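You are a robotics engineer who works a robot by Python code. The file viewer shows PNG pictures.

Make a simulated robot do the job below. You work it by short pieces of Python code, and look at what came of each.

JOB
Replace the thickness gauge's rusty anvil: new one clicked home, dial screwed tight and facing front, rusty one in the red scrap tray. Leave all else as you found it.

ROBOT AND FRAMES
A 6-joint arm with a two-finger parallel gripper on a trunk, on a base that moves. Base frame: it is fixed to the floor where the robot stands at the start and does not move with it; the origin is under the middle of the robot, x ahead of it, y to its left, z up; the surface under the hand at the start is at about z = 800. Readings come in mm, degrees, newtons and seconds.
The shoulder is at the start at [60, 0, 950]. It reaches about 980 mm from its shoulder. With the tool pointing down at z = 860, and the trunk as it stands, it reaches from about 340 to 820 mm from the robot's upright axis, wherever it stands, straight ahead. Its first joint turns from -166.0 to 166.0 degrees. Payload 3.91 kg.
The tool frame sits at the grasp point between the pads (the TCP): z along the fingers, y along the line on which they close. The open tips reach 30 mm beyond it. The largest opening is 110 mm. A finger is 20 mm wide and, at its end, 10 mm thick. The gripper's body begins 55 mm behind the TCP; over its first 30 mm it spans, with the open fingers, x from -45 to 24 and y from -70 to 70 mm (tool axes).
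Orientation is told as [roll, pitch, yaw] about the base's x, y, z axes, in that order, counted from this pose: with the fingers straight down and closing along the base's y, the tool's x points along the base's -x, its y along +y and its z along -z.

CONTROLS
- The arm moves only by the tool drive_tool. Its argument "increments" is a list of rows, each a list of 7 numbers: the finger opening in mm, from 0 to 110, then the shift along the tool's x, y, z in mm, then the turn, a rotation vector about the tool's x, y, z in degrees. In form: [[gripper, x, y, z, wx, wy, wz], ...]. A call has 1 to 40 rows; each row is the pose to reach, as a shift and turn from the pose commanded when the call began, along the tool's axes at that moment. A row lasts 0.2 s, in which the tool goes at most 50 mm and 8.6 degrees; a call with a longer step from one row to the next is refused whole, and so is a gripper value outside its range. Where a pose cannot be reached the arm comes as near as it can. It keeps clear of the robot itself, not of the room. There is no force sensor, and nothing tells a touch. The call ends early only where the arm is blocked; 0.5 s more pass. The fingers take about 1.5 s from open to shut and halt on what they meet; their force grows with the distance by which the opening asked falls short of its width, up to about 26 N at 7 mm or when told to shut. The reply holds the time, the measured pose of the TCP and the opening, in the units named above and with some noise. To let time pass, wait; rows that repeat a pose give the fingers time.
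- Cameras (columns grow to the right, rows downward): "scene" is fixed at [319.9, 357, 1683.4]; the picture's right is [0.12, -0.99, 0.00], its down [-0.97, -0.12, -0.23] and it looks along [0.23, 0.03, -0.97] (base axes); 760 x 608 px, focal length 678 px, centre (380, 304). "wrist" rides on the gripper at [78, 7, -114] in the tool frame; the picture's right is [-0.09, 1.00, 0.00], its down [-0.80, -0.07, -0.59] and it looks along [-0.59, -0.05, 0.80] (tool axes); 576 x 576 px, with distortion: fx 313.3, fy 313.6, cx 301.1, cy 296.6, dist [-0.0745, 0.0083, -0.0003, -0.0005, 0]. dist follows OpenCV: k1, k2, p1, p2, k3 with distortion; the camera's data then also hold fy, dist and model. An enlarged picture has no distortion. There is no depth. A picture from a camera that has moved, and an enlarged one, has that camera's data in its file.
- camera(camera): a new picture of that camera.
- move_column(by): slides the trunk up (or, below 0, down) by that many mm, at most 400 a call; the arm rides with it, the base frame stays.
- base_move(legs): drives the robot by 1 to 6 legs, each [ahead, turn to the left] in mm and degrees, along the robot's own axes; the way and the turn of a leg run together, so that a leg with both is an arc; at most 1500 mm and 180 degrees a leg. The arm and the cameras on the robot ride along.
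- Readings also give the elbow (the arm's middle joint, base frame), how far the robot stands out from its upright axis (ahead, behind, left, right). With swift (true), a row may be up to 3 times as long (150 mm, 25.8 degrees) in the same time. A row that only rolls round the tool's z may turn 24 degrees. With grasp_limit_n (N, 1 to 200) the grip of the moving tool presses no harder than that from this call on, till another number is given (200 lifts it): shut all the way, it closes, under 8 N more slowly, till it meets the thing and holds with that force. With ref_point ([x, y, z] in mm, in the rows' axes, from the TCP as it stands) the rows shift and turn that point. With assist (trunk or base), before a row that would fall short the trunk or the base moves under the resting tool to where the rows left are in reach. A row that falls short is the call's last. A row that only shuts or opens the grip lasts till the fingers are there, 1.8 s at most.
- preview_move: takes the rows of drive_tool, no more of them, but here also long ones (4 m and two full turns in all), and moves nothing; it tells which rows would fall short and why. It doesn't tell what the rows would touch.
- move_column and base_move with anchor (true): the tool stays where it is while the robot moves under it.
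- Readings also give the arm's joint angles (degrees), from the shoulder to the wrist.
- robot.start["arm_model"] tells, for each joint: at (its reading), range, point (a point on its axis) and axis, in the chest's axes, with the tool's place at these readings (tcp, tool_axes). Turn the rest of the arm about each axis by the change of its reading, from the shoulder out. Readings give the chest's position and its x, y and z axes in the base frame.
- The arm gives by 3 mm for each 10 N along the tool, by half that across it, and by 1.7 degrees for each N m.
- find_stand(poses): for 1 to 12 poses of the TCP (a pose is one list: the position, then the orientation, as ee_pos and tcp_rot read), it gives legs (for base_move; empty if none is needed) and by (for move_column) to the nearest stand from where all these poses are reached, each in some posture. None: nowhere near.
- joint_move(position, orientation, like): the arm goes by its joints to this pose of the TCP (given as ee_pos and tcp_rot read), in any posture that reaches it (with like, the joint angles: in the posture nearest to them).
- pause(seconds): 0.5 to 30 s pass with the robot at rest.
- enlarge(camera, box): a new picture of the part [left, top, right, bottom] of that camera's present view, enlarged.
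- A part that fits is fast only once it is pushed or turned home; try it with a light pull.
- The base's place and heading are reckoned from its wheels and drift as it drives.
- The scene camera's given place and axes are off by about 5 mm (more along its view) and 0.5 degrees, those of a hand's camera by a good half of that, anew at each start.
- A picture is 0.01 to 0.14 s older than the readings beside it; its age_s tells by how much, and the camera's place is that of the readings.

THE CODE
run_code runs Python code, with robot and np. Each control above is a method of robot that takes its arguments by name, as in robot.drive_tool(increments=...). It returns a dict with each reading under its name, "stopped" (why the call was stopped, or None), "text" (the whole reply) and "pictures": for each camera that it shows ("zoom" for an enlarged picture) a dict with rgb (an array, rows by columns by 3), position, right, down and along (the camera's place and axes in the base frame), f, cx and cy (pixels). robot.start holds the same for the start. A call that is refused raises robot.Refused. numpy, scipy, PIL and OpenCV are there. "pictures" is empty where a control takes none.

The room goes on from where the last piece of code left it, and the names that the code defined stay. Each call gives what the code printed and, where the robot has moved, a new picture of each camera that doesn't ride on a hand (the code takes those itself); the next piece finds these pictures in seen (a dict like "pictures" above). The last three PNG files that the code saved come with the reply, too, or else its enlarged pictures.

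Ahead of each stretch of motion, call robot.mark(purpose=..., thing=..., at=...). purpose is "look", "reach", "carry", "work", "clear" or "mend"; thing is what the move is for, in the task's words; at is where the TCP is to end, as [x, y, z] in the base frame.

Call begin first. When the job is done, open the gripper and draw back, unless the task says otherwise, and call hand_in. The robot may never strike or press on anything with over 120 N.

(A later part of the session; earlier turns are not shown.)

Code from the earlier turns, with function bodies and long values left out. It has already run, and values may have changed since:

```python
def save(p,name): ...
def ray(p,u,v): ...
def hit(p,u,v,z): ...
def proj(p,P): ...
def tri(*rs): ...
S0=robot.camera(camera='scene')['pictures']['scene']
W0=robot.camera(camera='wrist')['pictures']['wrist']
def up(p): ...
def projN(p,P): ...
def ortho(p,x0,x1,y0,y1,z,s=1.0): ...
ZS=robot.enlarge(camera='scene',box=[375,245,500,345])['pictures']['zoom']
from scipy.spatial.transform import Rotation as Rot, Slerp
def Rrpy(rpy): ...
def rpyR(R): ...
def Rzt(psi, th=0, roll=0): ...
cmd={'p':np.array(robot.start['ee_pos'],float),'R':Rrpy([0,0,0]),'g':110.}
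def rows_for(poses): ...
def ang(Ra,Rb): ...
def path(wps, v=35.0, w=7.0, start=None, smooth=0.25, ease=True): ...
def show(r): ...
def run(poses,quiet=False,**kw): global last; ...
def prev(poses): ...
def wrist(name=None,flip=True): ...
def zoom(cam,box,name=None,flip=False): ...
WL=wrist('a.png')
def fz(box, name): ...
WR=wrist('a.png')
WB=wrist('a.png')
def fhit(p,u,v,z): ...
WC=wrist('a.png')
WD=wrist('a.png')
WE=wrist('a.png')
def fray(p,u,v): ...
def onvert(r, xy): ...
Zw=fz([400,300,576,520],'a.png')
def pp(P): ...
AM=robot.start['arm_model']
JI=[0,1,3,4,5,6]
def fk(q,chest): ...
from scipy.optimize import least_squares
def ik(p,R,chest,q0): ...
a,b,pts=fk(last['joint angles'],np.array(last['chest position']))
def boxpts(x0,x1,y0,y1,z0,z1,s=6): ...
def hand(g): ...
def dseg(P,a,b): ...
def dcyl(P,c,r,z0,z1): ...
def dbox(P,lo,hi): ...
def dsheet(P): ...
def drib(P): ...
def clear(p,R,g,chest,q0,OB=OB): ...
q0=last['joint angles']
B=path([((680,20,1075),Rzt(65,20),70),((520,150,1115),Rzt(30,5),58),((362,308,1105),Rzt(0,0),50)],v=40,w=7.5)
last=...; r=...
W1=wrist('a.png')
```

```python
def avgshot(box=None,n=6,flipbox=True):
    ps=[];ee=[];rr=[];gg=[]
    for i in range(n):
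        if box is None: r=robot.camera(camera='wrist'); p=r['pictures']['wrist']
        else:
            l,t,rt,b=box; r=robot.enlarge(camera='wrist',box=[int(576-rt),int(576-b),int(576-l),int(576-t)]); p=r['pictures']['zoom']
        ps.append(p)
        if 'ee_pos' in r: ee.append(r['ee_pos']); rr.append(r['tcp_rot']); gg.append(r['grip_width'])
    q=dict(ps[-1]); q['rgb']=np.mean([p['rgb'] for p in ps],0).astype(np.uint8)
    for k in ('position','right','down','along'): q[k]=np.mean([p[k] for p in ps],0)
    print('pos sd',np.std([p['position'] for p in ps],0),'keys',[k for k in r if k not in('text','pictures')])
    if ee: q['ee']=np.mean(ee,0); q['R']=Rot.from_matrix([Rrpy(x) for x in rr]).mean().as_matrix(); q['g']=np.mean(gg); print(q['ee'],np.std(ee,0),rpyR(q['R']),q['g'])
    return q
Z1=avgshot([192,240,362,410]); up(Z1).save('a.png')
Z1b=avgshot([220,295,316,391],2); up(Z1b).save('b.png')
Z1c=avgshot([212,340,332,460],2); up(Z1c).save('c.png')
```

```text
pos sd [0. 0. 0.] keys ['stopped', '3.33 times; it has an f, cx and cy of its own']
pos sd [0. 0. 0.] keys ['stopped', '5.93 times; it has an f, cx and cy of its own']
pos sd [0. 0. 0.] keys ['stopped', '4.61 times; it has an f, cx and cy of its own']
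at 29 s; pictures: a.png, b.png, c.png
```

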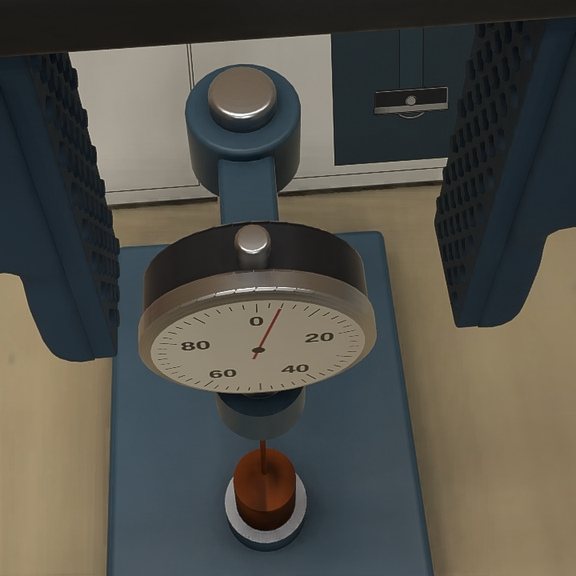

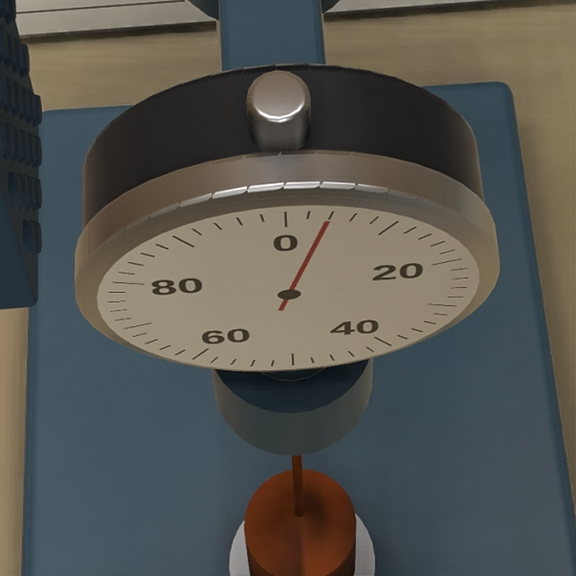

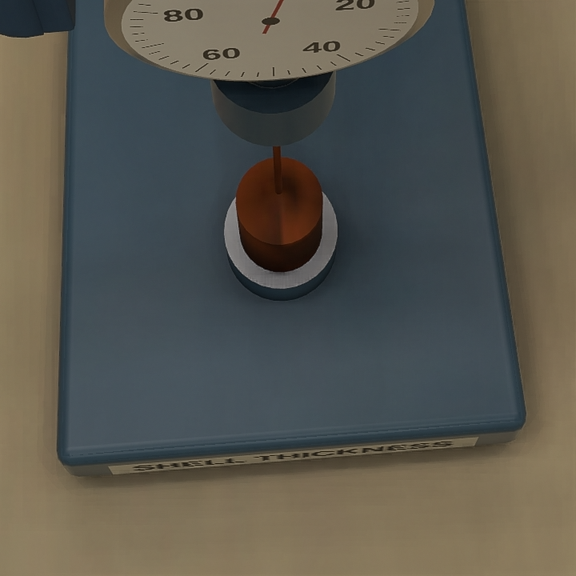

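```python
def camT(p):
    Rm=np.stack([p['right'],p['down'],p['along']],1); U,_,Vt=np.linalg.svd(Rm); return U@Vt,np.array(p['position'],float)
obs=[(W0,[332.1,272.9,1070.4],[0,0,0]),(WL,[400.6,359.9,1229.8],[-0.1,-42,80.1]),(WR,[449.7,129.4,1229.5],[0.2,-41.9,-65.1]),(WB,[239.6,-327.2,1248.8],[-0.1,-44.2,-138.1]),(WC,[-109.7,-369.9,1248],[-0.2,-43.9,157.1]),(WD,[438.8,-229.5,1238.7],[-0.1,-42,-88]),(WE,[774.6,34,984.6],[0,-32.9,85.8]),(W1,[465.2,306.9,1106.5],[0.1,0.1,0.1])]
ts=[];Rs=[]
for p,e,r_ in obs:
    Rc,c=camT(p); Rt=Rrpy(r_); ts.append(Rt.T@(c-e)); Rs.append(Rt.T@Rc); print(ts[-1],Rot.from_matrix(Rs[-1]).as_euler('xyz',degrees=True))
tC=np.mean(ts,0); RC=Rot.from_matrix(Rs).mean().as_matrix()
def toolpose(p):
    Rc,c=camT(p); Rt=Rc@RC.T; return c-Rt@tC,Rt
def tray_(p,u,v): # ray in the tool frame, flipped pixels
    o,d=fray(p,u,v); e,Rt=toolpose(p); return Rt.T@(o-e),Rt.T@d
for n,uv in dict(Lnear=(116,355),Rnear=(457,327),Lfar=(119,240),Rfar=(435,210)).items():
    o,d=tray_(Z1,*uv); print(n,o+d*(30-o[2])/d[2])
print('cap',fhit(Z1b,277.5,97,1021),'needle base',fhit(Z1b,299,515,865),'socket',fhit(Z1c,281,233,833.5),'face c',fhit(Z1b,289,294,985))
print('bezel ends',fhit(Z1b,75,268,985),fhit(Z1b,499,245,985))
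print('base front top',fhit(Z1c,60,462,822),fhit(Z1c,524,424,822))
print('column',fhit(Z1,242,93,968))
```

```text
[  76.4    6.9 -113.1] [-36.44  -0.11  95.11]
[  76.84    7.13 -114.41] [-36.53  -0.01  95.18]
[  77.66    8.01 -113.32] [-36.55  -0.13  95.06]
[  77.03    8.5  -114.26] [-36.36   0.02  95.14]
[  78.59    6.56 -115.48] [-36.35  -0.07  95.02]
[  77.77    7.08 -113.64] [-36.53  -0.01  95.09]
[  75.98    6.63 -113.47] [-36.41   0.08  95.04]
[  76.78    6.73 -111.65] [-36.39  -0.12  95.01]
Lnear [10.   25.66 30.  ]
Rnear [  9.98 -25.49  30.  ]
Lfar [-9.72 25.29 30.  ]
Rfar [-10.86 -25.84  30.  ]
cap [ 504.77  309.66 1021.  ] needle base [504.65 309.05 865.  ] socket [504.42 308.77 833.5 ] face c [495.16 309.57 985.  ]
bezel ends [501.46 338.38 985.  ] [499.92 280.27 985.  ]
base front top [457.04 367.31 822.  ] [455.71 251.59 822.  ]
column [587.89 308.1  968.  ]
at 29 s; pictures: none, as the robot has not moved
```

```python
e,Rt=toolpose(W1); print(e,rpyR(Rt))
cmd['p']=np.array([e[0],e[1],1105.]); cmd['R']=Rzt(0)
B=path([((495,309.4,1085),Rzt(-55),46),((504.7,309.4,1060),Rzt(-91),44)],v=30,w=8); 
robot.mark(purpose='reach',thing='dial',at=[504.7,309.4,994])
run(B)
W2=wrist('a.png')
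Z2=fz([192,240,362,410],'b.png')
print(toolpose(W2)[0],rpyR(toolpose(W2)[1]))
```

```text
[ 465.44  306.4  1104.42] [0.03 0.16 0.17]
t 32.5 pos [ 504.   310.4 1058.5] rot [  0.    0.3 -91.2] grip 44.4 stopped None
   joints [-42.0, 8.5, 0.0, 99.1, 0.2, 72.2, 133.1] | cmd [ 504.7  309.4 1060. ] [  0.   0. -91.]
[ 505.27  310.11 1059.01] [  0.2    0.3  -91.08]
at 32 s; pictures: scene, a.png, b.png
```

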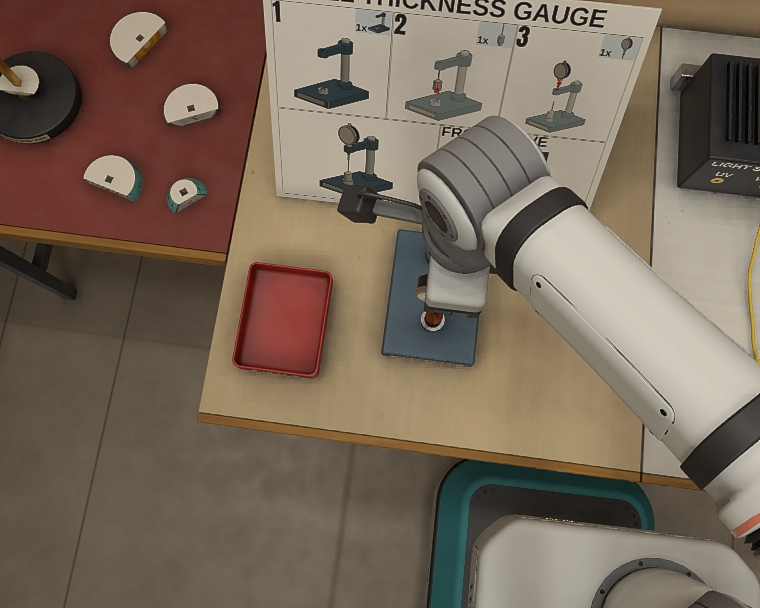

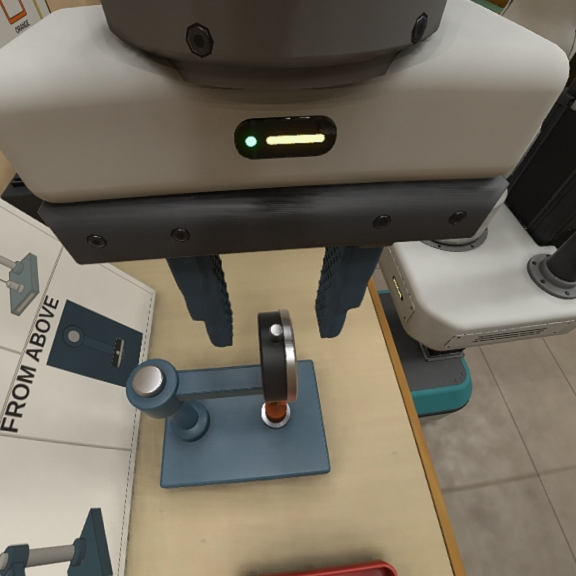

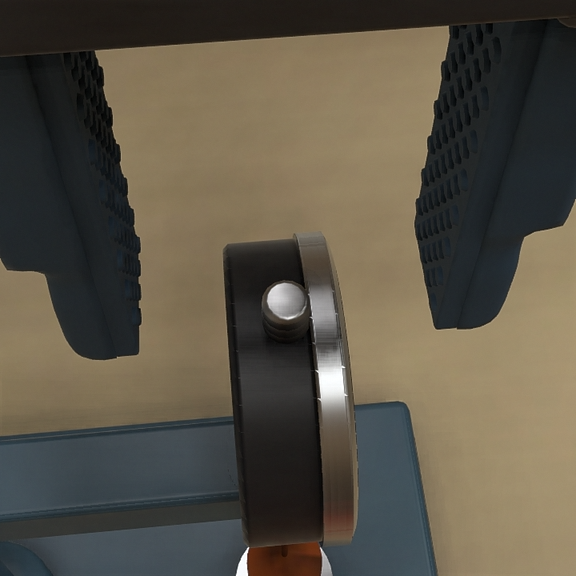

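```python
Z2b=fz([228,340,324,436],'a.png')
capP=tri(fray(Z1b,277.5,97),fray(Z2,286.5,301)); print('cap',capP)
print('cap at 1021',fhit(Z2,286.5,301,1021))
e,Rt=toolpose(Z2); print('cap in tool',Rt.T@(capP[0]-e))
print('back edge',fhit(Z2,223,247,1000),fhit(Z2,236,400,1012),fhit(Z2,246,541,995))
print('front edge',fhit(Z2,325,236,1000),fhit(Z2,353,390,1012),fhit(Z2,357,520,1000))
print('socket',tri(fray(Z1c,281,233),fray(W2,276.5,412)))
```

```text
cap (array([ 504.68,  309.66, 1021.14]), [0.0008144291681295747, 0.0008144291681122023])
cap at 1021 [ 504.68  309.59 1021.  ]
cap in tool [-0.65 -0.72 37.86]
back edge [ 514.22  286.34 1000.  ] [ 514.2   321.73 1012.  ] [514.62 339.21 995.  ]
front edge [ 494.59  286.05 1000.  ] [ 495.2  322.1 1012. ] [ 496.45  339.21 1000.  ]
socket (array([504.37, 308.88, 833.4 ]), [0.14533732481755127, 0.14533732481748143])
at 32 s; pictures: a.png
```

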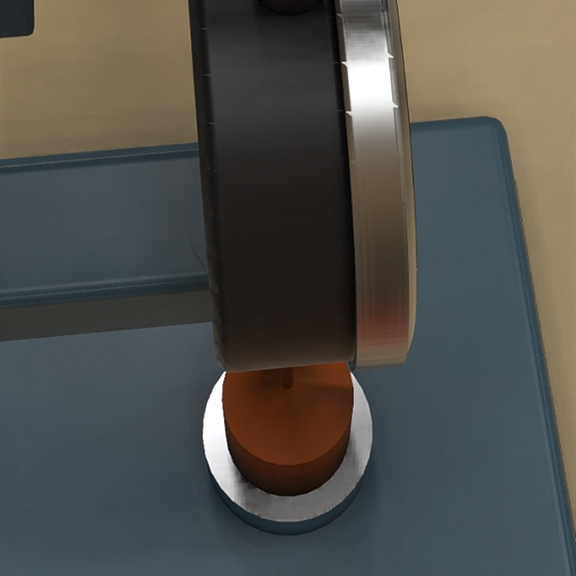

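```python
AX=np.array([504.3,309.0])
B=path([((*AX,994),Rzt(-91),34)],v=22)
run(B+[(B[-1][0],B[-1][1],0)])
W3=wrist(); Z3=fz([180,240,380,440],'a.png'); print(toolpose(W3)[0],rpyR(toolpose(W3)[1]))
def twist(p0,psi0,psi1,z0,z1,step=12.,g=0):
    n=int(np.ceil(abs(psi1-psi0)/step))+1; out=[]
    for i in range(1,n+1):
        s=i/n
        out.append((np.array([p0[0],p0[1],z0+(z1-z0)*s]),Rzt(psi0+(psi1-psi0)*s),g))
    return out
robot.mark(purpose='work',thing='dial',at=[*AX,995])
run(twist(AX,-91,-1,994,994.7,step=8))
W4=wrist('b.png'); Z4=fz([180,240,380,440],'c.png'); print(toolpose(W4)[0],rpyR(toolpose(W4)[1]))
```

```text
t 34.6 pos [503.9 309.4 992.6] rot [ -0.1  -0.1 -90.9] grip 19.7 stopped None
   joints [-42.2, 11.3, 0.0, 106.0, 0.0, 62.8, 133.1] | cmd [504.3 309.  994. ] [  0.   0. -91.]
[505.24 308.9  993.07] [ -0.06  -0.1  -90.93]
t 37.6 pos [504.4 309.9 992.9] rot [ 0.  -0.1 -1. ] grip 19.7 stopped None
   joints [-42.2, 11.2, 0.0, 106.0, -0.1, 62.7, 43.4] | cmd [504.3 309.  994.7] [ 0.  0. -1.]
[503.75 309.68 994.74] [ 0.01 -0.23 -1.  ]
at 38 s; pictures: scene, a.png, b.png, c.png
```

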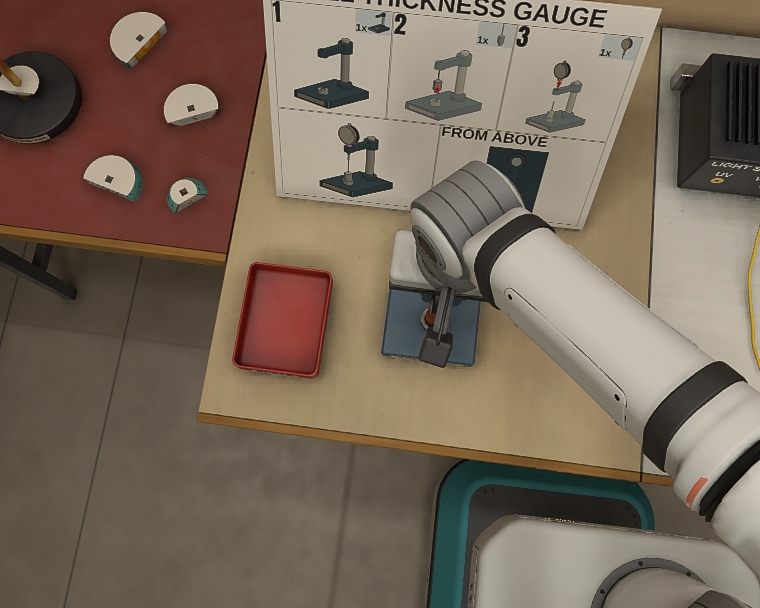

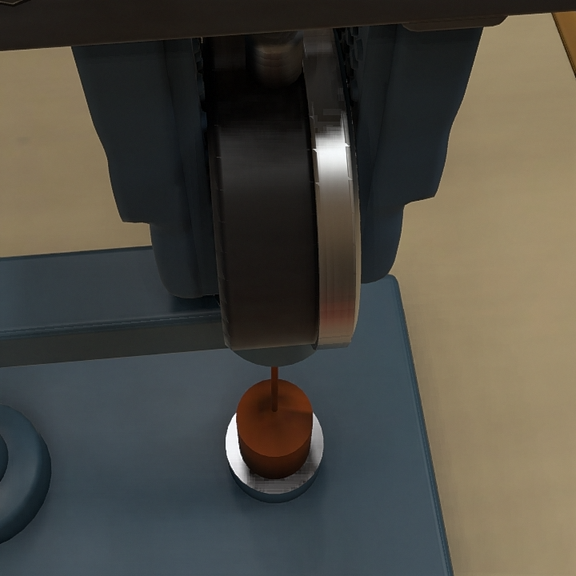

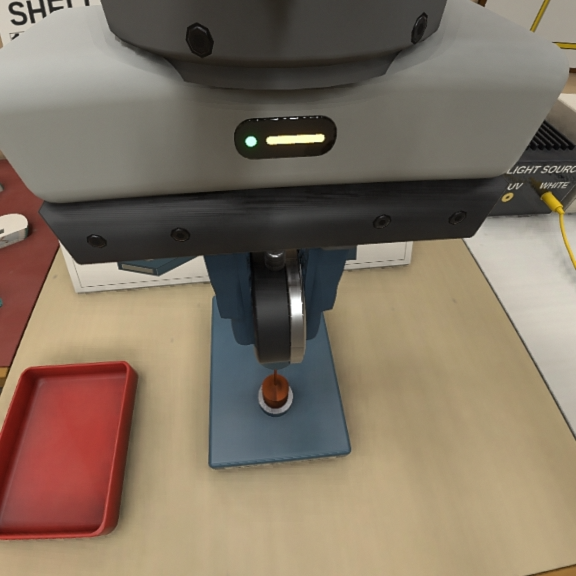

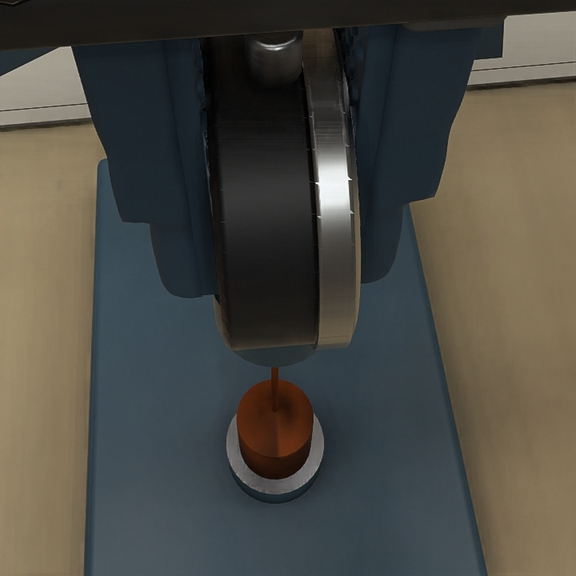

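```python
run(twist(AX,-1,199,994.7,998.5,step=14))
W5=wrist(); Z5=fz([180,240,380,440],'a.png'); print(toolpose(W5)[0],rpyR(toolpose(W5)[1]))
```

```text
t 41.1 pos [503.8 309.4 994.8] rot [  -0.1   -0.2 -160.7] grip 19.7 stopped None
   joints [-42.2, 11.1, 0.0, 106.1, 0.1, 62.9, -157.1] | cmd [504.3 309.  998.5] [   0.    0. -161.]
[504.79 310.37 994.01] [   0.03   -0.14 -160.72]
at 41 s; pictures: scene, a.png
```

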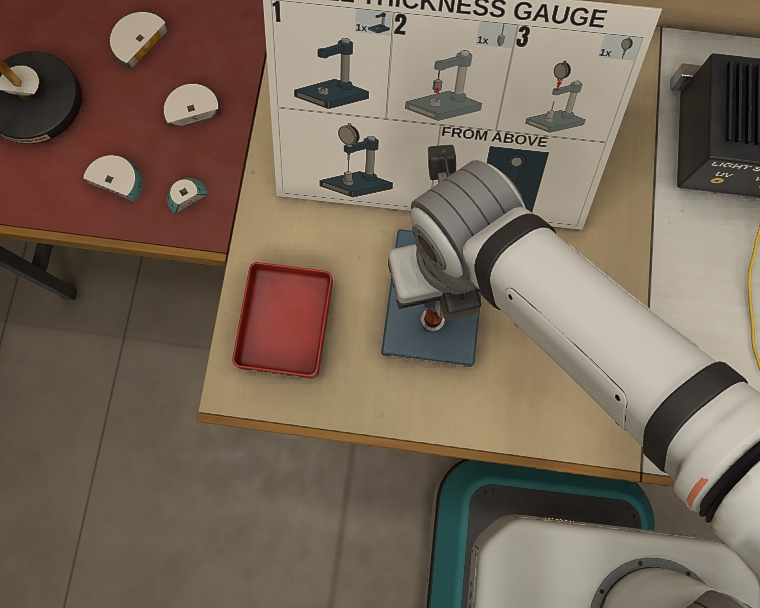

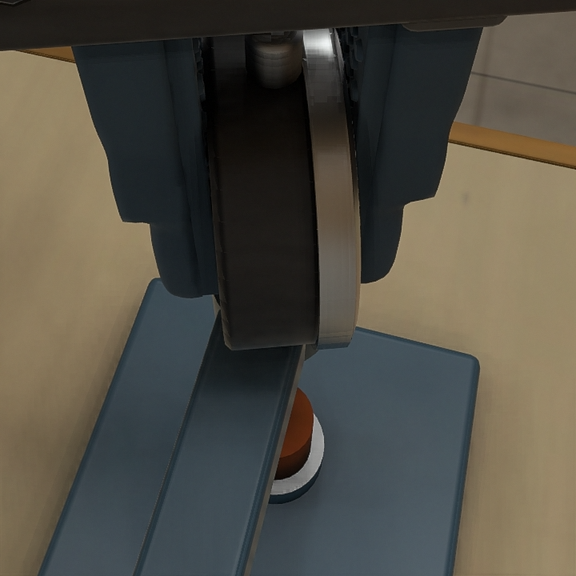

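```python
def regrip(psi0,psi1,z0,z1,gopen=74):
    out=[(np.array([*AX,z0]),Rzt(psi0),gopen)]
    run(out,quiet=True)
    out=twist(AX,psi0,psi1,z0,z1,step=20,g=gopen)
    out.append((out[-1][0],out[-1][1],0))
    return run(out)
def zmeas(r):
    p=wrist(); return (toolpose(p)[0][2]+r['ee_pos'][2])/2
# ease the pull while opening
run([(np.array([*AX,995.5]),Rzt(199),0)],quiet=True) if False else None
r=run([(np.array([*AX,995.5]),Rzt(199),74),(np.array([*AX,995.5]),Rzt(199),74)],quiet=False)
print(r['grip_width'])
```

```text
t 42.1 pos [504.4 308.9 996. ] rot [  -0.2   -0.1 -160.7] grip 74.7 stopped None
   joints [-42.1, 11.0, 0.0, 105.9, 0.1, 63.0, -157.2] | cmd [504.3 309.  995.5] [   0.    0. -161.]
74.7
at 42 s; pictures: scene
```

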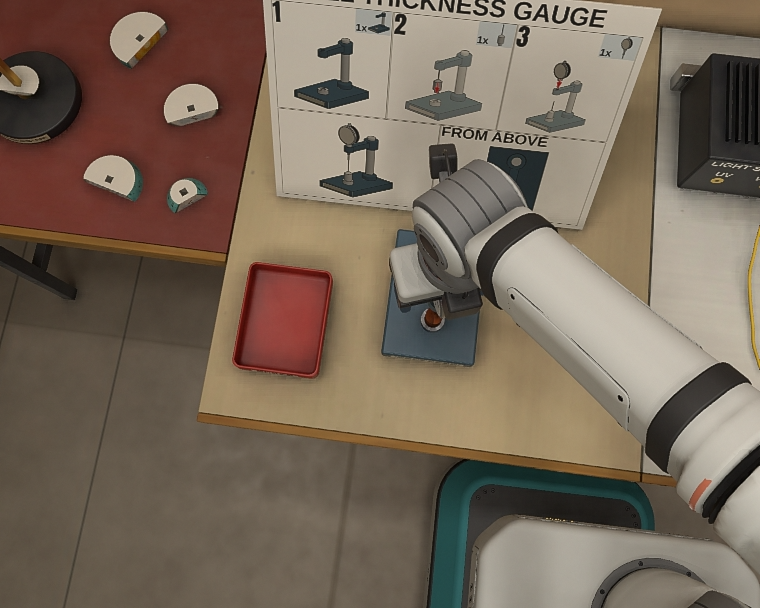

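```python
out=twist(AX,199,19,995.5,995.3,step=21,g=74); out.append((out[-1][0],out[-1][1],0))
r=run(out); Z6=fz([180,240,380,440],'a.png'); z0=zmeas(r); print('z',z0)
total=290; psi=19; zc=995.3
for k in range(3):
    zn=995.3+3.0+0.27*(k+1)
    r=run(twist(AX,psi,psi+60,zc,zn,step=15),quiet=True); psi+=60; total+=60; zc=zn
    z=zmeas(r); print(total,'cmd',zn,'z',round(z,2),r['tcp_rot'],r['grip_width'])
    Z7=fz([180,240,380,440],'b.png')
    if zn-z<1.2: break
```

```text
t 45.6 pos [503.4 309.5 995.3] rot [ 0.1  0.  18.9] grip 19.9 stopped None
   joints [-42.2, 11.1, 0.0, 106.0, 0.1, 63.0, 23.2] | cmd [504.3 309.  995.3] [ 0.  0. 19.]
z 995.2193814040977
350 cmd 998.5699999999999 z 995.35 [0.0, 0.1, 79.2] 19.9
410 cmd 998.8399999999999 z 995.12 [0.1, 0.1, 139.0] 19.9
470 cmd 999.1099999999999 z 995.48 [0.2, 0.1, -160.9] 19.9
at 50 s; pictures: scene, a.png, b.png
```

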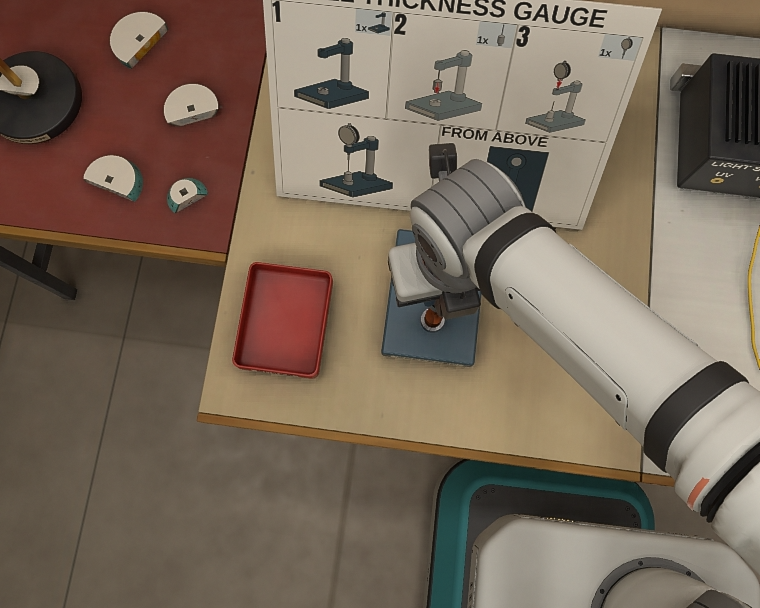

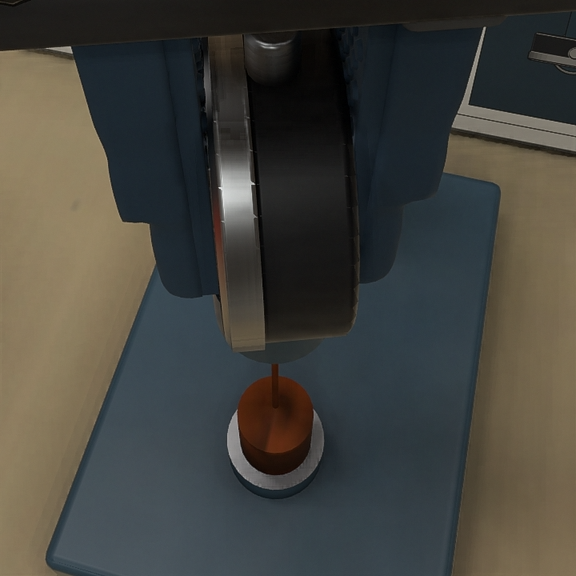

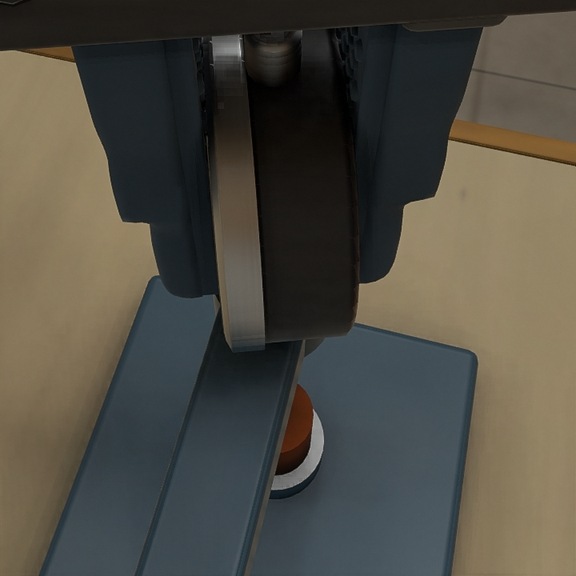

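```python
def stroke(zg,total,nseg=3):
    r=run([(np.array([*AX,zg+0.2]),Rzt(199),74)]*2,quiet=True)
    assert r['grip_width']>70
    out=twist(AX,199,19,zg+0.2,zg,step=21,g=74); out.append((out[-1][0],out[-1][1],0))
    r=run(out); fz([180,240,380,440],'a.png'); print('z',zmeas(r))
    psi=19; zc=zg; d=180//nseg
    for k in range(nseg):
        zn=zg+3.0+0.8*(k+1)/nseg
        r=run(twist(AX,psi,psi+d,zc,zn,step=15),quiet=True); psi+=d; total+=d; zc=zn
        z=zmeas(r); print(total,'cmd',round(zn,2),'z',round(z,2),r['tcp_rot'],r['grip_width'])
        if zn-z<1.6: print('free?'); break
    fz([180,240,380,440],'b.png')
    return total,psi
total,psi=stroke(996.0,total)
```

```text
t 54.0 pos [502.7 308.8 995.3] rot [ 0.2  0.  19.2] grip 19.9 stopped None
   joints [-42.2, 11.0, 0.0, 106.0, 0.1, 63.0, 23.1] | cmd [504.3 309.  996. ] [ 0.  0. 19.]
z 995.3752837572697
530 cmd 999.27 z 996.5 [0.1, 0.0, 79.2] 19.9
590 cmd 999.53 z 996.45 [-0.1, -0.1, 139.3] 19.9
650 cmd 999.8 z 996.33 [0.2, 0.2, -160.5] 19.9
at 58 s; pictures: scene, a.png, b.png
```

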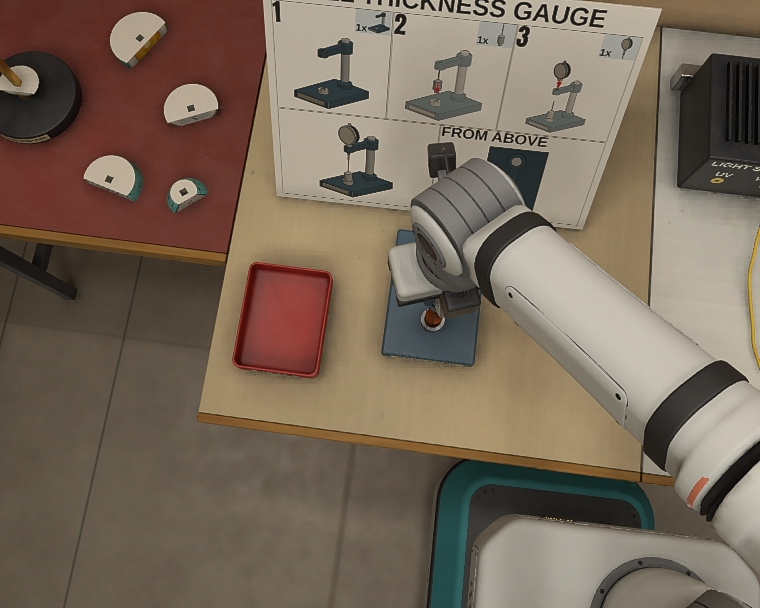

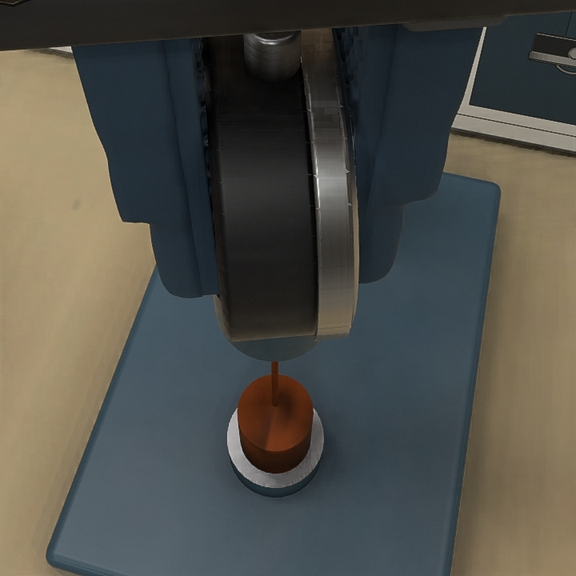

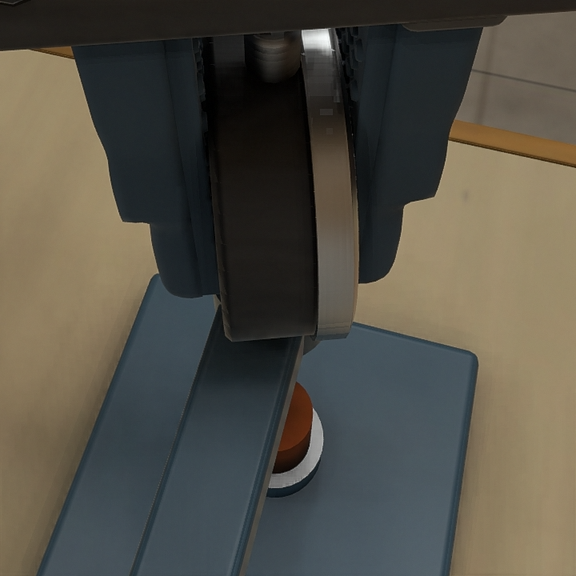

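```python
total,psi=stroke(997.0,total)
```

```text
t 62.7 pos [504.1 309.1 997.1] rot [ 0.   0.2 19.2] grip 19.7 stopped None
   joints [-42.1, 11.1, 0.0, 105.6, 0.2, 63.5, 22.9] | cmd [504.3 309.  997. ] [ 0.  0. 19.]
z 996.6726540709998
710 cmd 1000.27 z 997.41 [0.1, 0.2, 79.5] 19.7
770 cmd 1000.53 z 997.29 [0.0, 0.3, 138.9] 19.7
830 cmd 1000.8 z 997.41 [0.0, 0.0, -160.8] 19.7
at 67 s; pictures: scene, a.png, b.png
```

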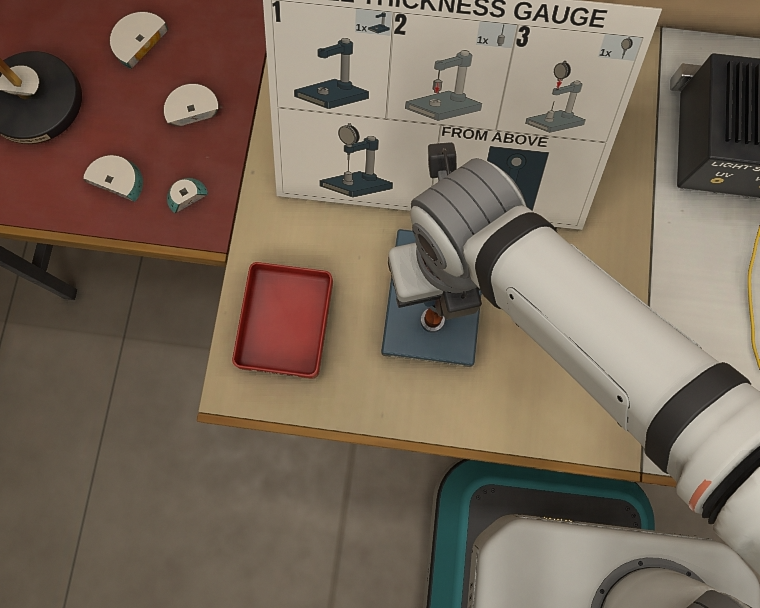

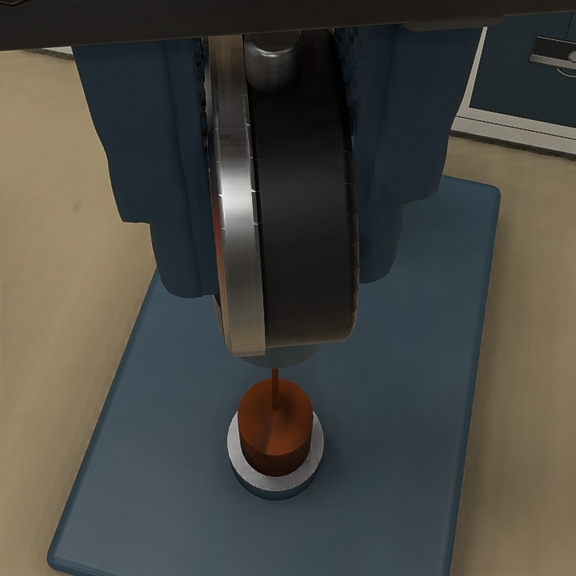

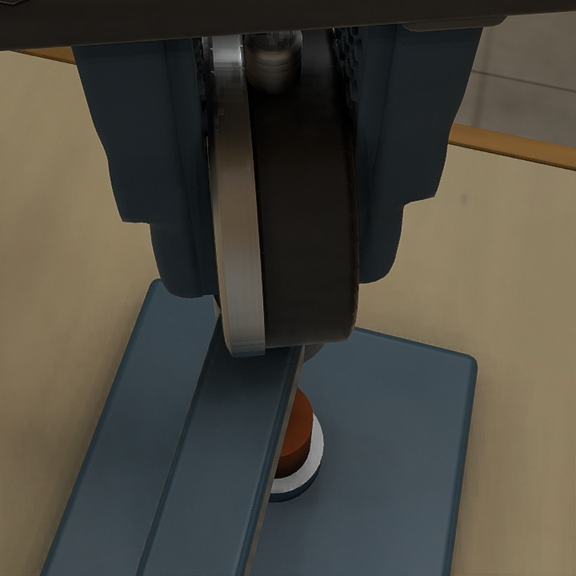

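```python
CAPS=[]
def stroke(zg,total,nseg=3,lead=3.0):
    r=run([(np.array([*AX,zg]),Rzt(199),74)]*2,quiet=True)
    assert r['grip_width']>70
    out=twist(AX,199,19,zg,zg,step=21,g=74)
    r=run(out,quiet=True); CAPS.append((total,zg,fz([226,240,326,340],'a.png'),fz([226,320,326,420],'c.png')))
    r=run([(out[-1][0],out[-1][1],0)]); print('z',zmeas(r))
    psi=19; zc=zg; d=180//nseg
    for k in range(nseg):
        zn=zg+lead+0.6*(k+1)/nseg
        r=run(twist(AX,psi,psi+d,zc,zn,step=15),quiet=True); psi+=d; total+=d; zc=zn
        z=zmeas(r); print(total,'cmd',round(zn,2),'z',round(z,2),r['tcp_rot'],r['grip_width'])
        if zn-z<1.6: print('free?'); break
    fz([180,240,380,440],'b.png')
    return total,psi
total,psi=stroke(997.0,total)
```

```text
t 71.5 pos [503.4 309.2 996.6] rot [ 0.  0. 19.] grip 19.7 stopped None
   joints [-42.2, 11.1, 0.0, 105.8, 0.1, 63.1, 23.2] | cmd [504.3 309.  997. ] [ 0.  0. 19.]
z 996.3253858598284
890 cmd 1000.2 z 996.74 [0.0, 0.0, 79.2] 19.7
950 cmd 1000.4 z 996.89 [0.0, -0.1, 139.3] 19.7
1010 cmd 1000.6 z 996.51 [0.1, 0.1, -160.9] 19.7
at 76 s; pictures: scene, a.png, c.png, b.png
```

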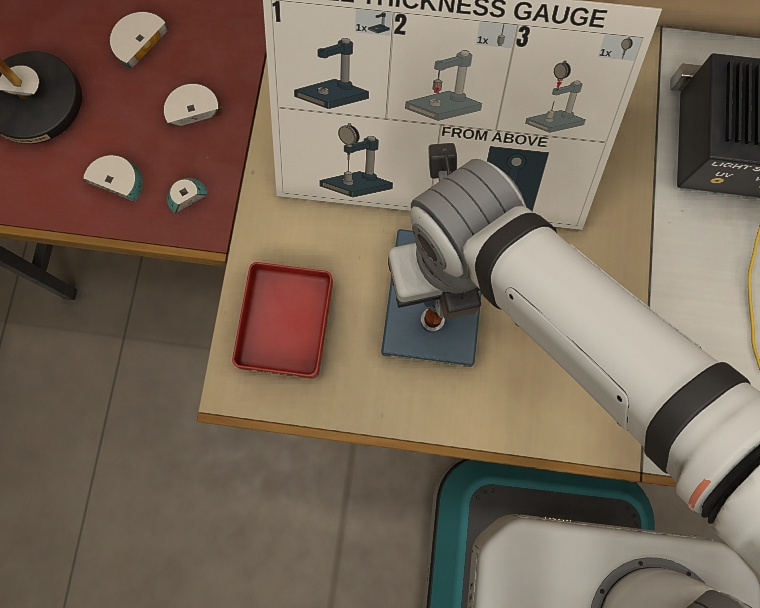

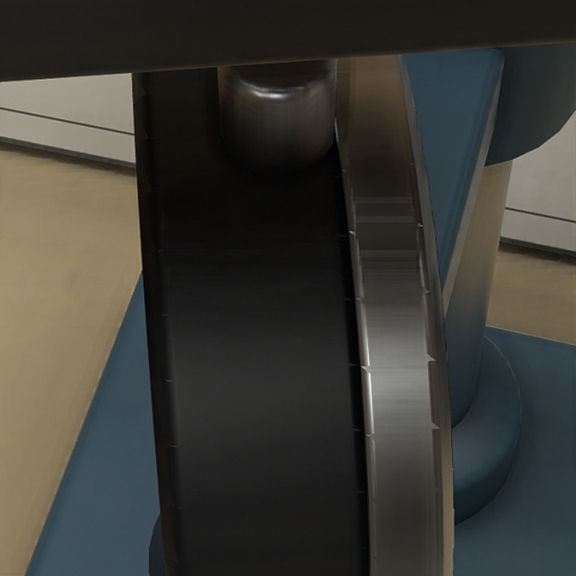

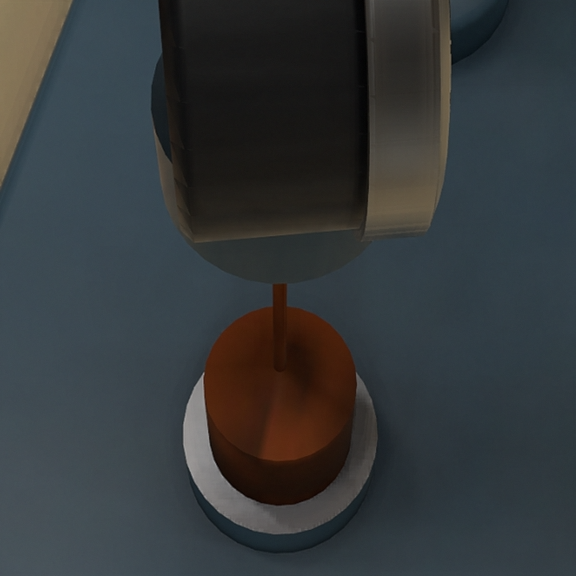

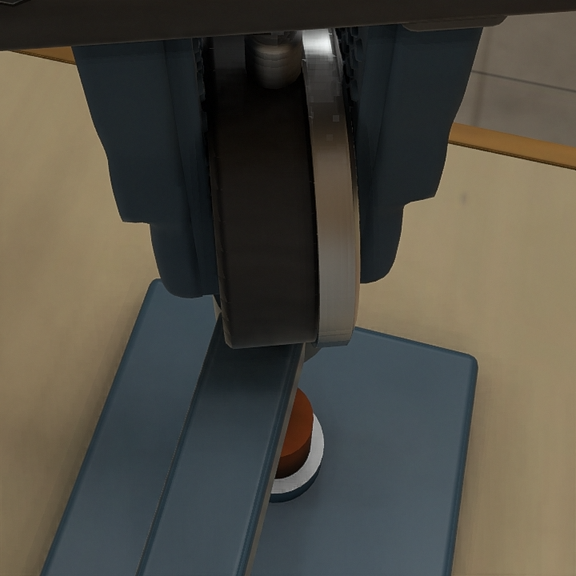

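```python
total,psi=stroke(997.0,total)
```

```text
t 80.6 pos [503.9 309.4 997.7] rot [ 0.1  0.2 19.2] grip 19.9 stopped None
   joints [-42.2, 11.1, 0.0, 105.6, 0.2, 63.5, 23.0] | cmd [504.3 309.  997. ] [ 0.  0. 19.]
z 997.5947505450952
1070 cmd 1000.2 z 998.53 [0.1, 0.1, 79.4] 19.9
1130 cmd 1000.4 z 998.95 [0.0, -0.1, 139.1] 19.9
free?
at 83 s; pictures: scene, a.png, c.png, b.png
```

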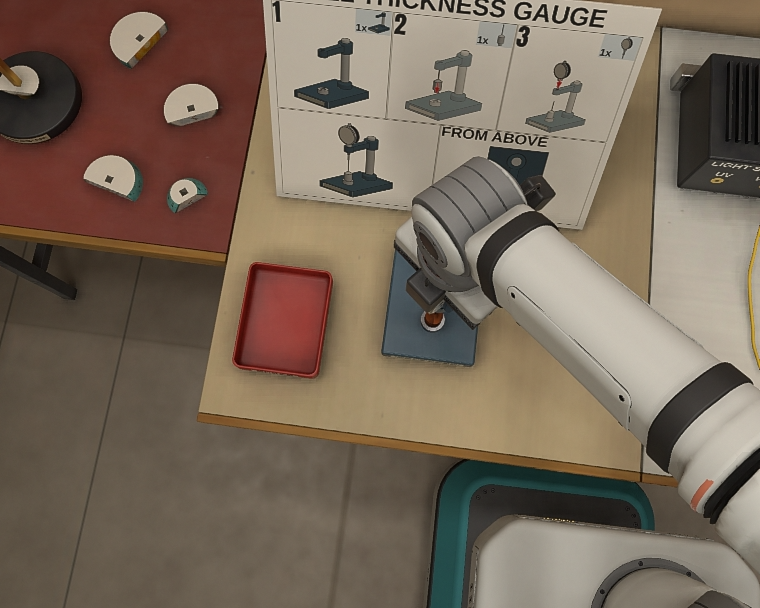

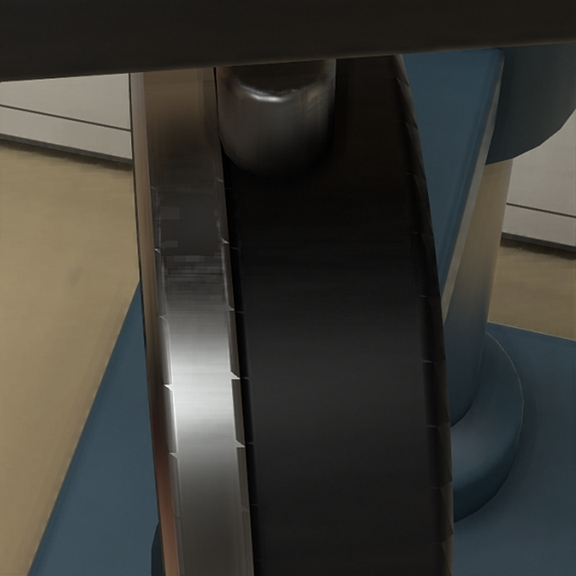

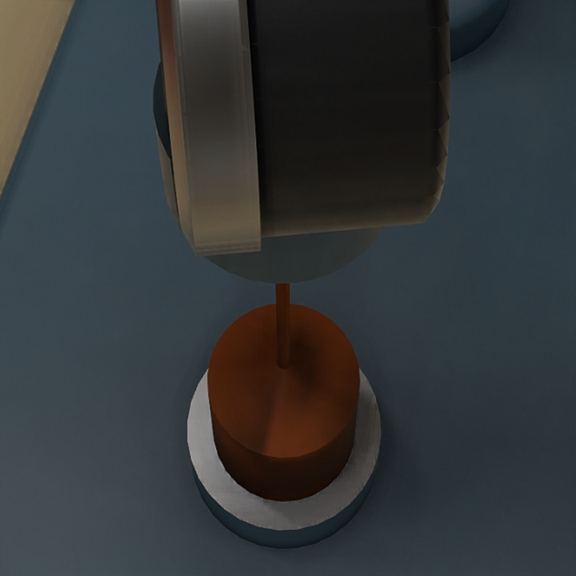

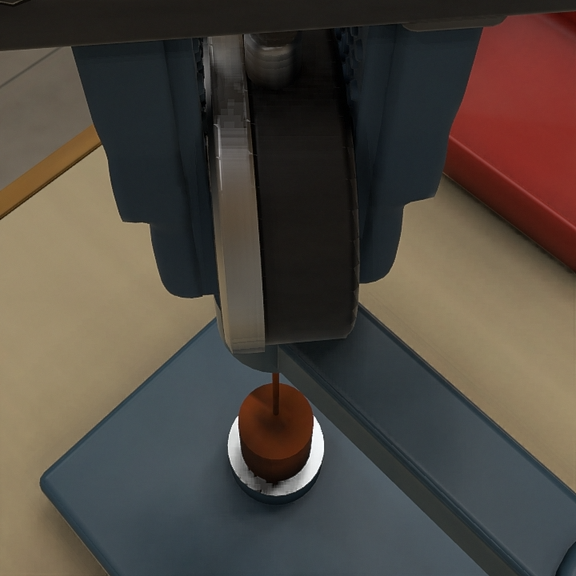

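```python
CH=np.array([103.3,-0.5,949.5])
G=np.array([504.5,309.2])
OBG=dict(table=lambda P:np.where(P[:,0]>345,P[:,2]-801,np.hypot(345-P[:,0],np.maximum(P[:,2]-801,0))),sheet=dsheet,
  gbase=lambda P:dbox(P,[454,249,800],[626,370,822]),garm=lambda P:np.minimum(dbox(P,[504,299,929],[590,319,948]),dcyl(P,G,14.5,929,948)),
  col=lambda P:np.minimum(dcyl(P,(588,308),21,925,961),dcyl(P,(588,308),12,800,969)),sock=lambda P:dcyl(P,G,16,800,834),
  tray=lambda P:np.maximum(dbox(P,[415,448,800],[565,565,830]),-dbox(P,[422,455,804],[558,558,900])))
def dialpts():
    a=np.radians(np.arange(0,360,12)); rim=np.array([[29*np.cos(t),y,9.3+29*np.sin(t)] for t in a for y in(-10,10)])
    return np.vstack([rim,np.array([[0,0,z] for z in np.arange(40,92,3.)])])
def check(poses,OBS,q0,extra=None,verbose=False,skip=()):
    worst={}; q=np.array(q0,float); qs=[]
    for i,(p,R,g) in enumerate(poses):
        qn,e=ik(p,R,CH,q); _,_,pts=fk(qn,CH); dq=np.abs(qn-q).max(); q=qn; qs.append(q)
        if e>1 or dq>30: print('row',i,'ik err',round(e,1),'dq',round(dq))
        H=hand(max(g,20)); 
        if extra is not None: H['held']=extra
        for hn,Hp in H.items():
            P=Hp@R.T+p
            for on,fn in OBS.items():
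                d=fn(P).min()
                if d<worst.get((hn,on),(1e9,))[0]: worst[hn,on]=(round(float(d),1),i)
        P=np.linspace(pts[5],pts[3],30)
        for on,fn in OBS.items():
            d=(fn(P)-np.r_[50,np.full(29,42)]).min()
            if d<worst.get(('arm',on),(1e9,))[0]: worst['arm',on]=(round(float(d),1),i)
    print('n',len(poses),'q end',np.round(q),'max dq',np.round(np.abs(np.diff(qs,axis=0)).max(0)) if len(qs)>1 else '')
    print(sorted([(v,k) for k,v in worst.items() if k not in skip])[:7])
    return q
# table height from the front edge and the sheet's foot
print('sheet corner',tri(fray(W1,119,308),fray(W4,77,293)),tri(fray(W1,381,289),fray(W4,411,264),fray(W2,155,290)))
print('base corners',tri(fray(Z1c,60,462),fray(W2,330,472)),tri(fray(Z1c,524,424),fray(W2,313,360)))
RP=Rzt(-40,70.5,180); CP=np.array([588,117,830.]); TP=CP-9.3*RP[:,2]; print(TP)
lift=path([((*AX,1054),Rzt(140),0)],v=16)
carry=path([((535,215,1050),Rzt(-40,18,180),0),(TP+[-3,3,75],Rzt(-40,66,180),0),(TP+[0,0,12],RP,0)],start=lift[-1],v=32,w=6.5)
q=check(lift+carry,OBG,last['joint angles'],dialpts()); prev(lift+carry)
```

```text
sheet corner (array([660.93, 538.32, 798.16]), [0.07084380114173087, 0.07084380114175608]) (array([660.88, 115.7 , 799.54]), [0.16184022750253582, 0.4255552177122611, 0.36864360972994703])
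base corners (array([457.71, 368.42, 816.82]), [0.46509654988909177, 0.4650965498890337]) (array([455.29, 252.19, 822.05]), [0.7022575766240888, 0.7022575766240668])
[581.28 122.64 833.1 ]
n 21 q end [-43.  33.   0. 135. -93.  69. -14.] max dq [ 1.  5.  0.  4. 10.  4. 10.]
[((-8.8, 1), ('held', 'garm')), ((12.1, 20), ('held', 'table')), ((20.0, 20), ('motor', 'table')), ((24.7, 20), ('fing', 'table')), ((25.8, 0), ('fing', 'garm')), ((30.0, 18), ('arm', 'garm')), ((31.2, 20), ('house', 'gbase'))]
every row is in reach
at 83 s; pictures: scene
```

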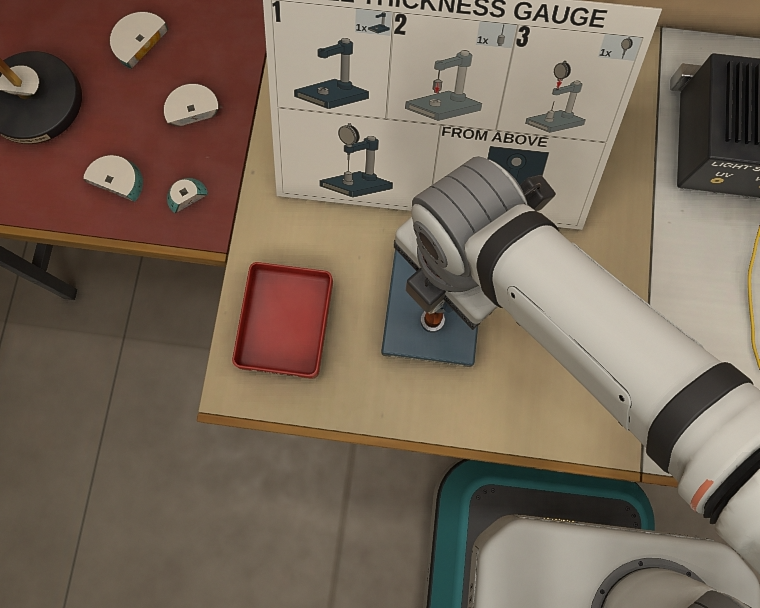

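```python
robot.mark(purpose='carry',thing='dial',at=list(TP))
r=run([(np.array([*AX,1003]),Rzt(140),0),(np.array([*AX,1005.5]),Rzt(140),0)]); z=zmeas(r); print(z)
Za=fz([180,240,380,440],'a.png')
if z>1003:
    r=run(path([((*AX,1054),Rzt(140),0)],v=16))
    WOUT=wrist(); ZOUT=fz([180,240,380,440],'b.png'); print(toolpose(WOUT)[0],rpyR(toolpose(WOUT)[1]))
    ZOUT2=fz([226,320,326,420],'c.png'); ZOUT1=fz([226,240,326,340])
```

```text
t 84.0 pos [ 504.3  309.3 1005.5] rot [ -0.1   0.  140.2] grip 19.9 stopped None
   joints [-42.2, 10.6, 0.0, 104.9, 0.0, 64.4, -97.9] | cmd [ 504.3  309.  1005.5] [  0.   0. 140.]
1005.4401015434007
t 85.6 pos [ 503.3  309.2 1055.9] rot [  0.    0.  140.1] grip 19.9 stopped None
   joints [-42.2, 8.7, 0.0, 99.5, 0.0, 71.8, -97.8] | cmd [ 504.3  309.  1054. ] [  0.   0. 140.]
[ 506.47  309.13 1055.08] [ -0.07  -0.03 140.11]
Traceback (most recent call last):
  File "code43", line 8, in <module>
    ZOUT2=fz([226,320,326,420],'c.png'); ZOUT1=fz([226,240,326,340])
                                               ~~^^^^^^^^^^^^^^^^^^^
TypeError: fz() missing 1 required positional argument: 'name'
at 86 s; pictures: scene, a.png, b.png, c.png
```

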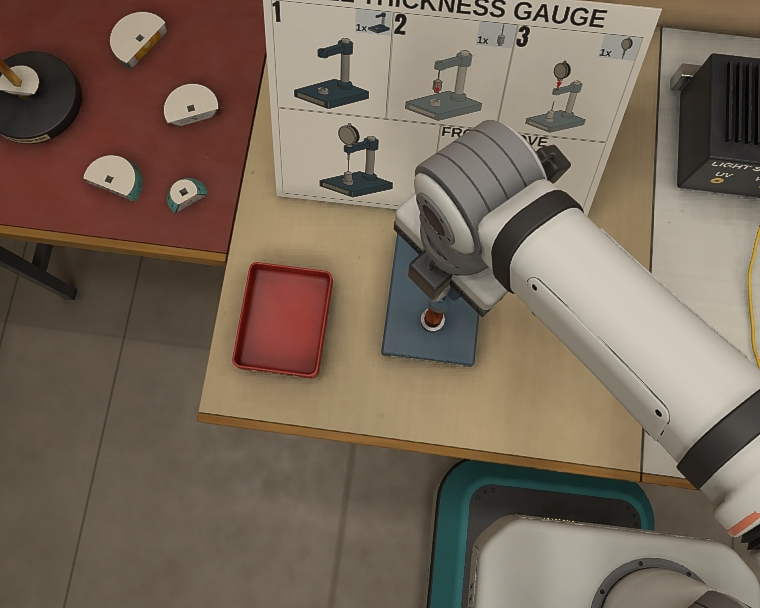

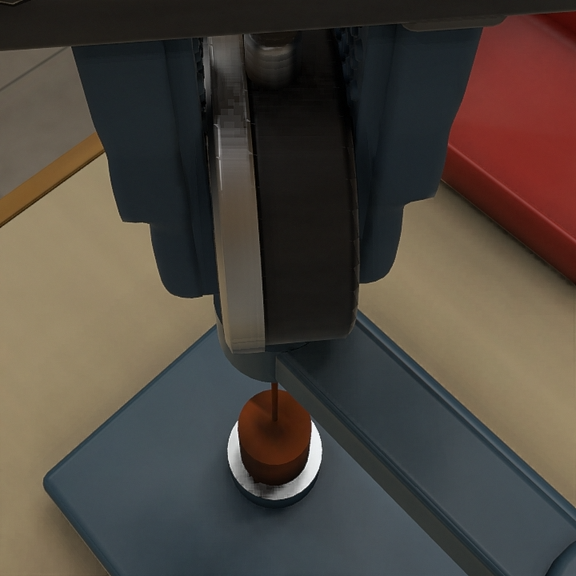

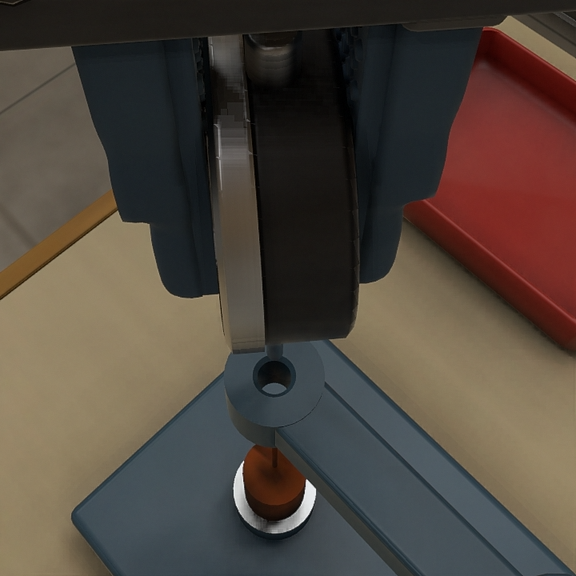

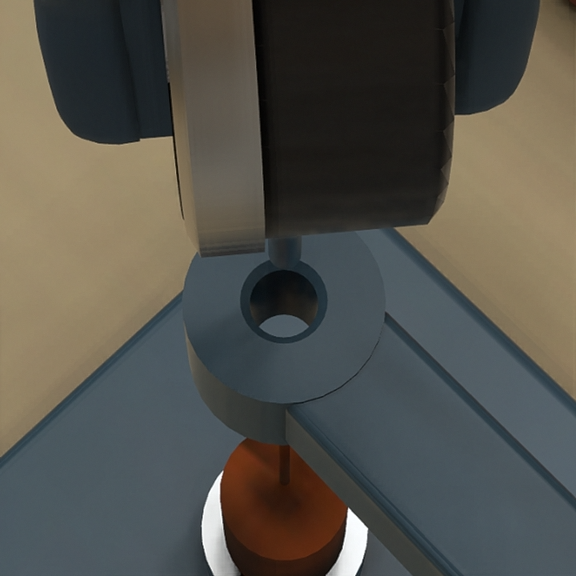

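```python
ZOUT1=fz([226,240,326,340],None)
CP=np.array([588,117,829.]); TP=CP-9.3*RP[:,2]
carry=path([((535,215,1050),Rzt(-40,18,180),0),(TP+[-3,3,75],Rzt(-40,66,180),0),(TP+[0,0,8],RP,0)],v=32,w=6.5)
r=run(carry)
WP=wrist('a.png',flip=False); ZP=fz([176,240,376,440],'b.png'); print(toolpose(WP)[0],rpyR(toolpose(WP)[1]))
u,v=proj(S0,CP); zoom('scene',[u-75,v-60,u+75,v+60],'c.png')
```

```text
t 89.1 pos [579.7 122.4 840.3] rot [ -0.2  70.2 140. ] grip 19.9 stopped None
   joints [-42.5, 33.3, 0.0, 134.8, -93.2, 69.1, -12.6] | cmd [581.28 122.64 840.1 ] [  0.   70.5 140. ]
[579.83 122.62 841.15] [ -0.24  70.14 140.  ]
at 89 s; pictures: scene, a.png, b.png, c.png
```

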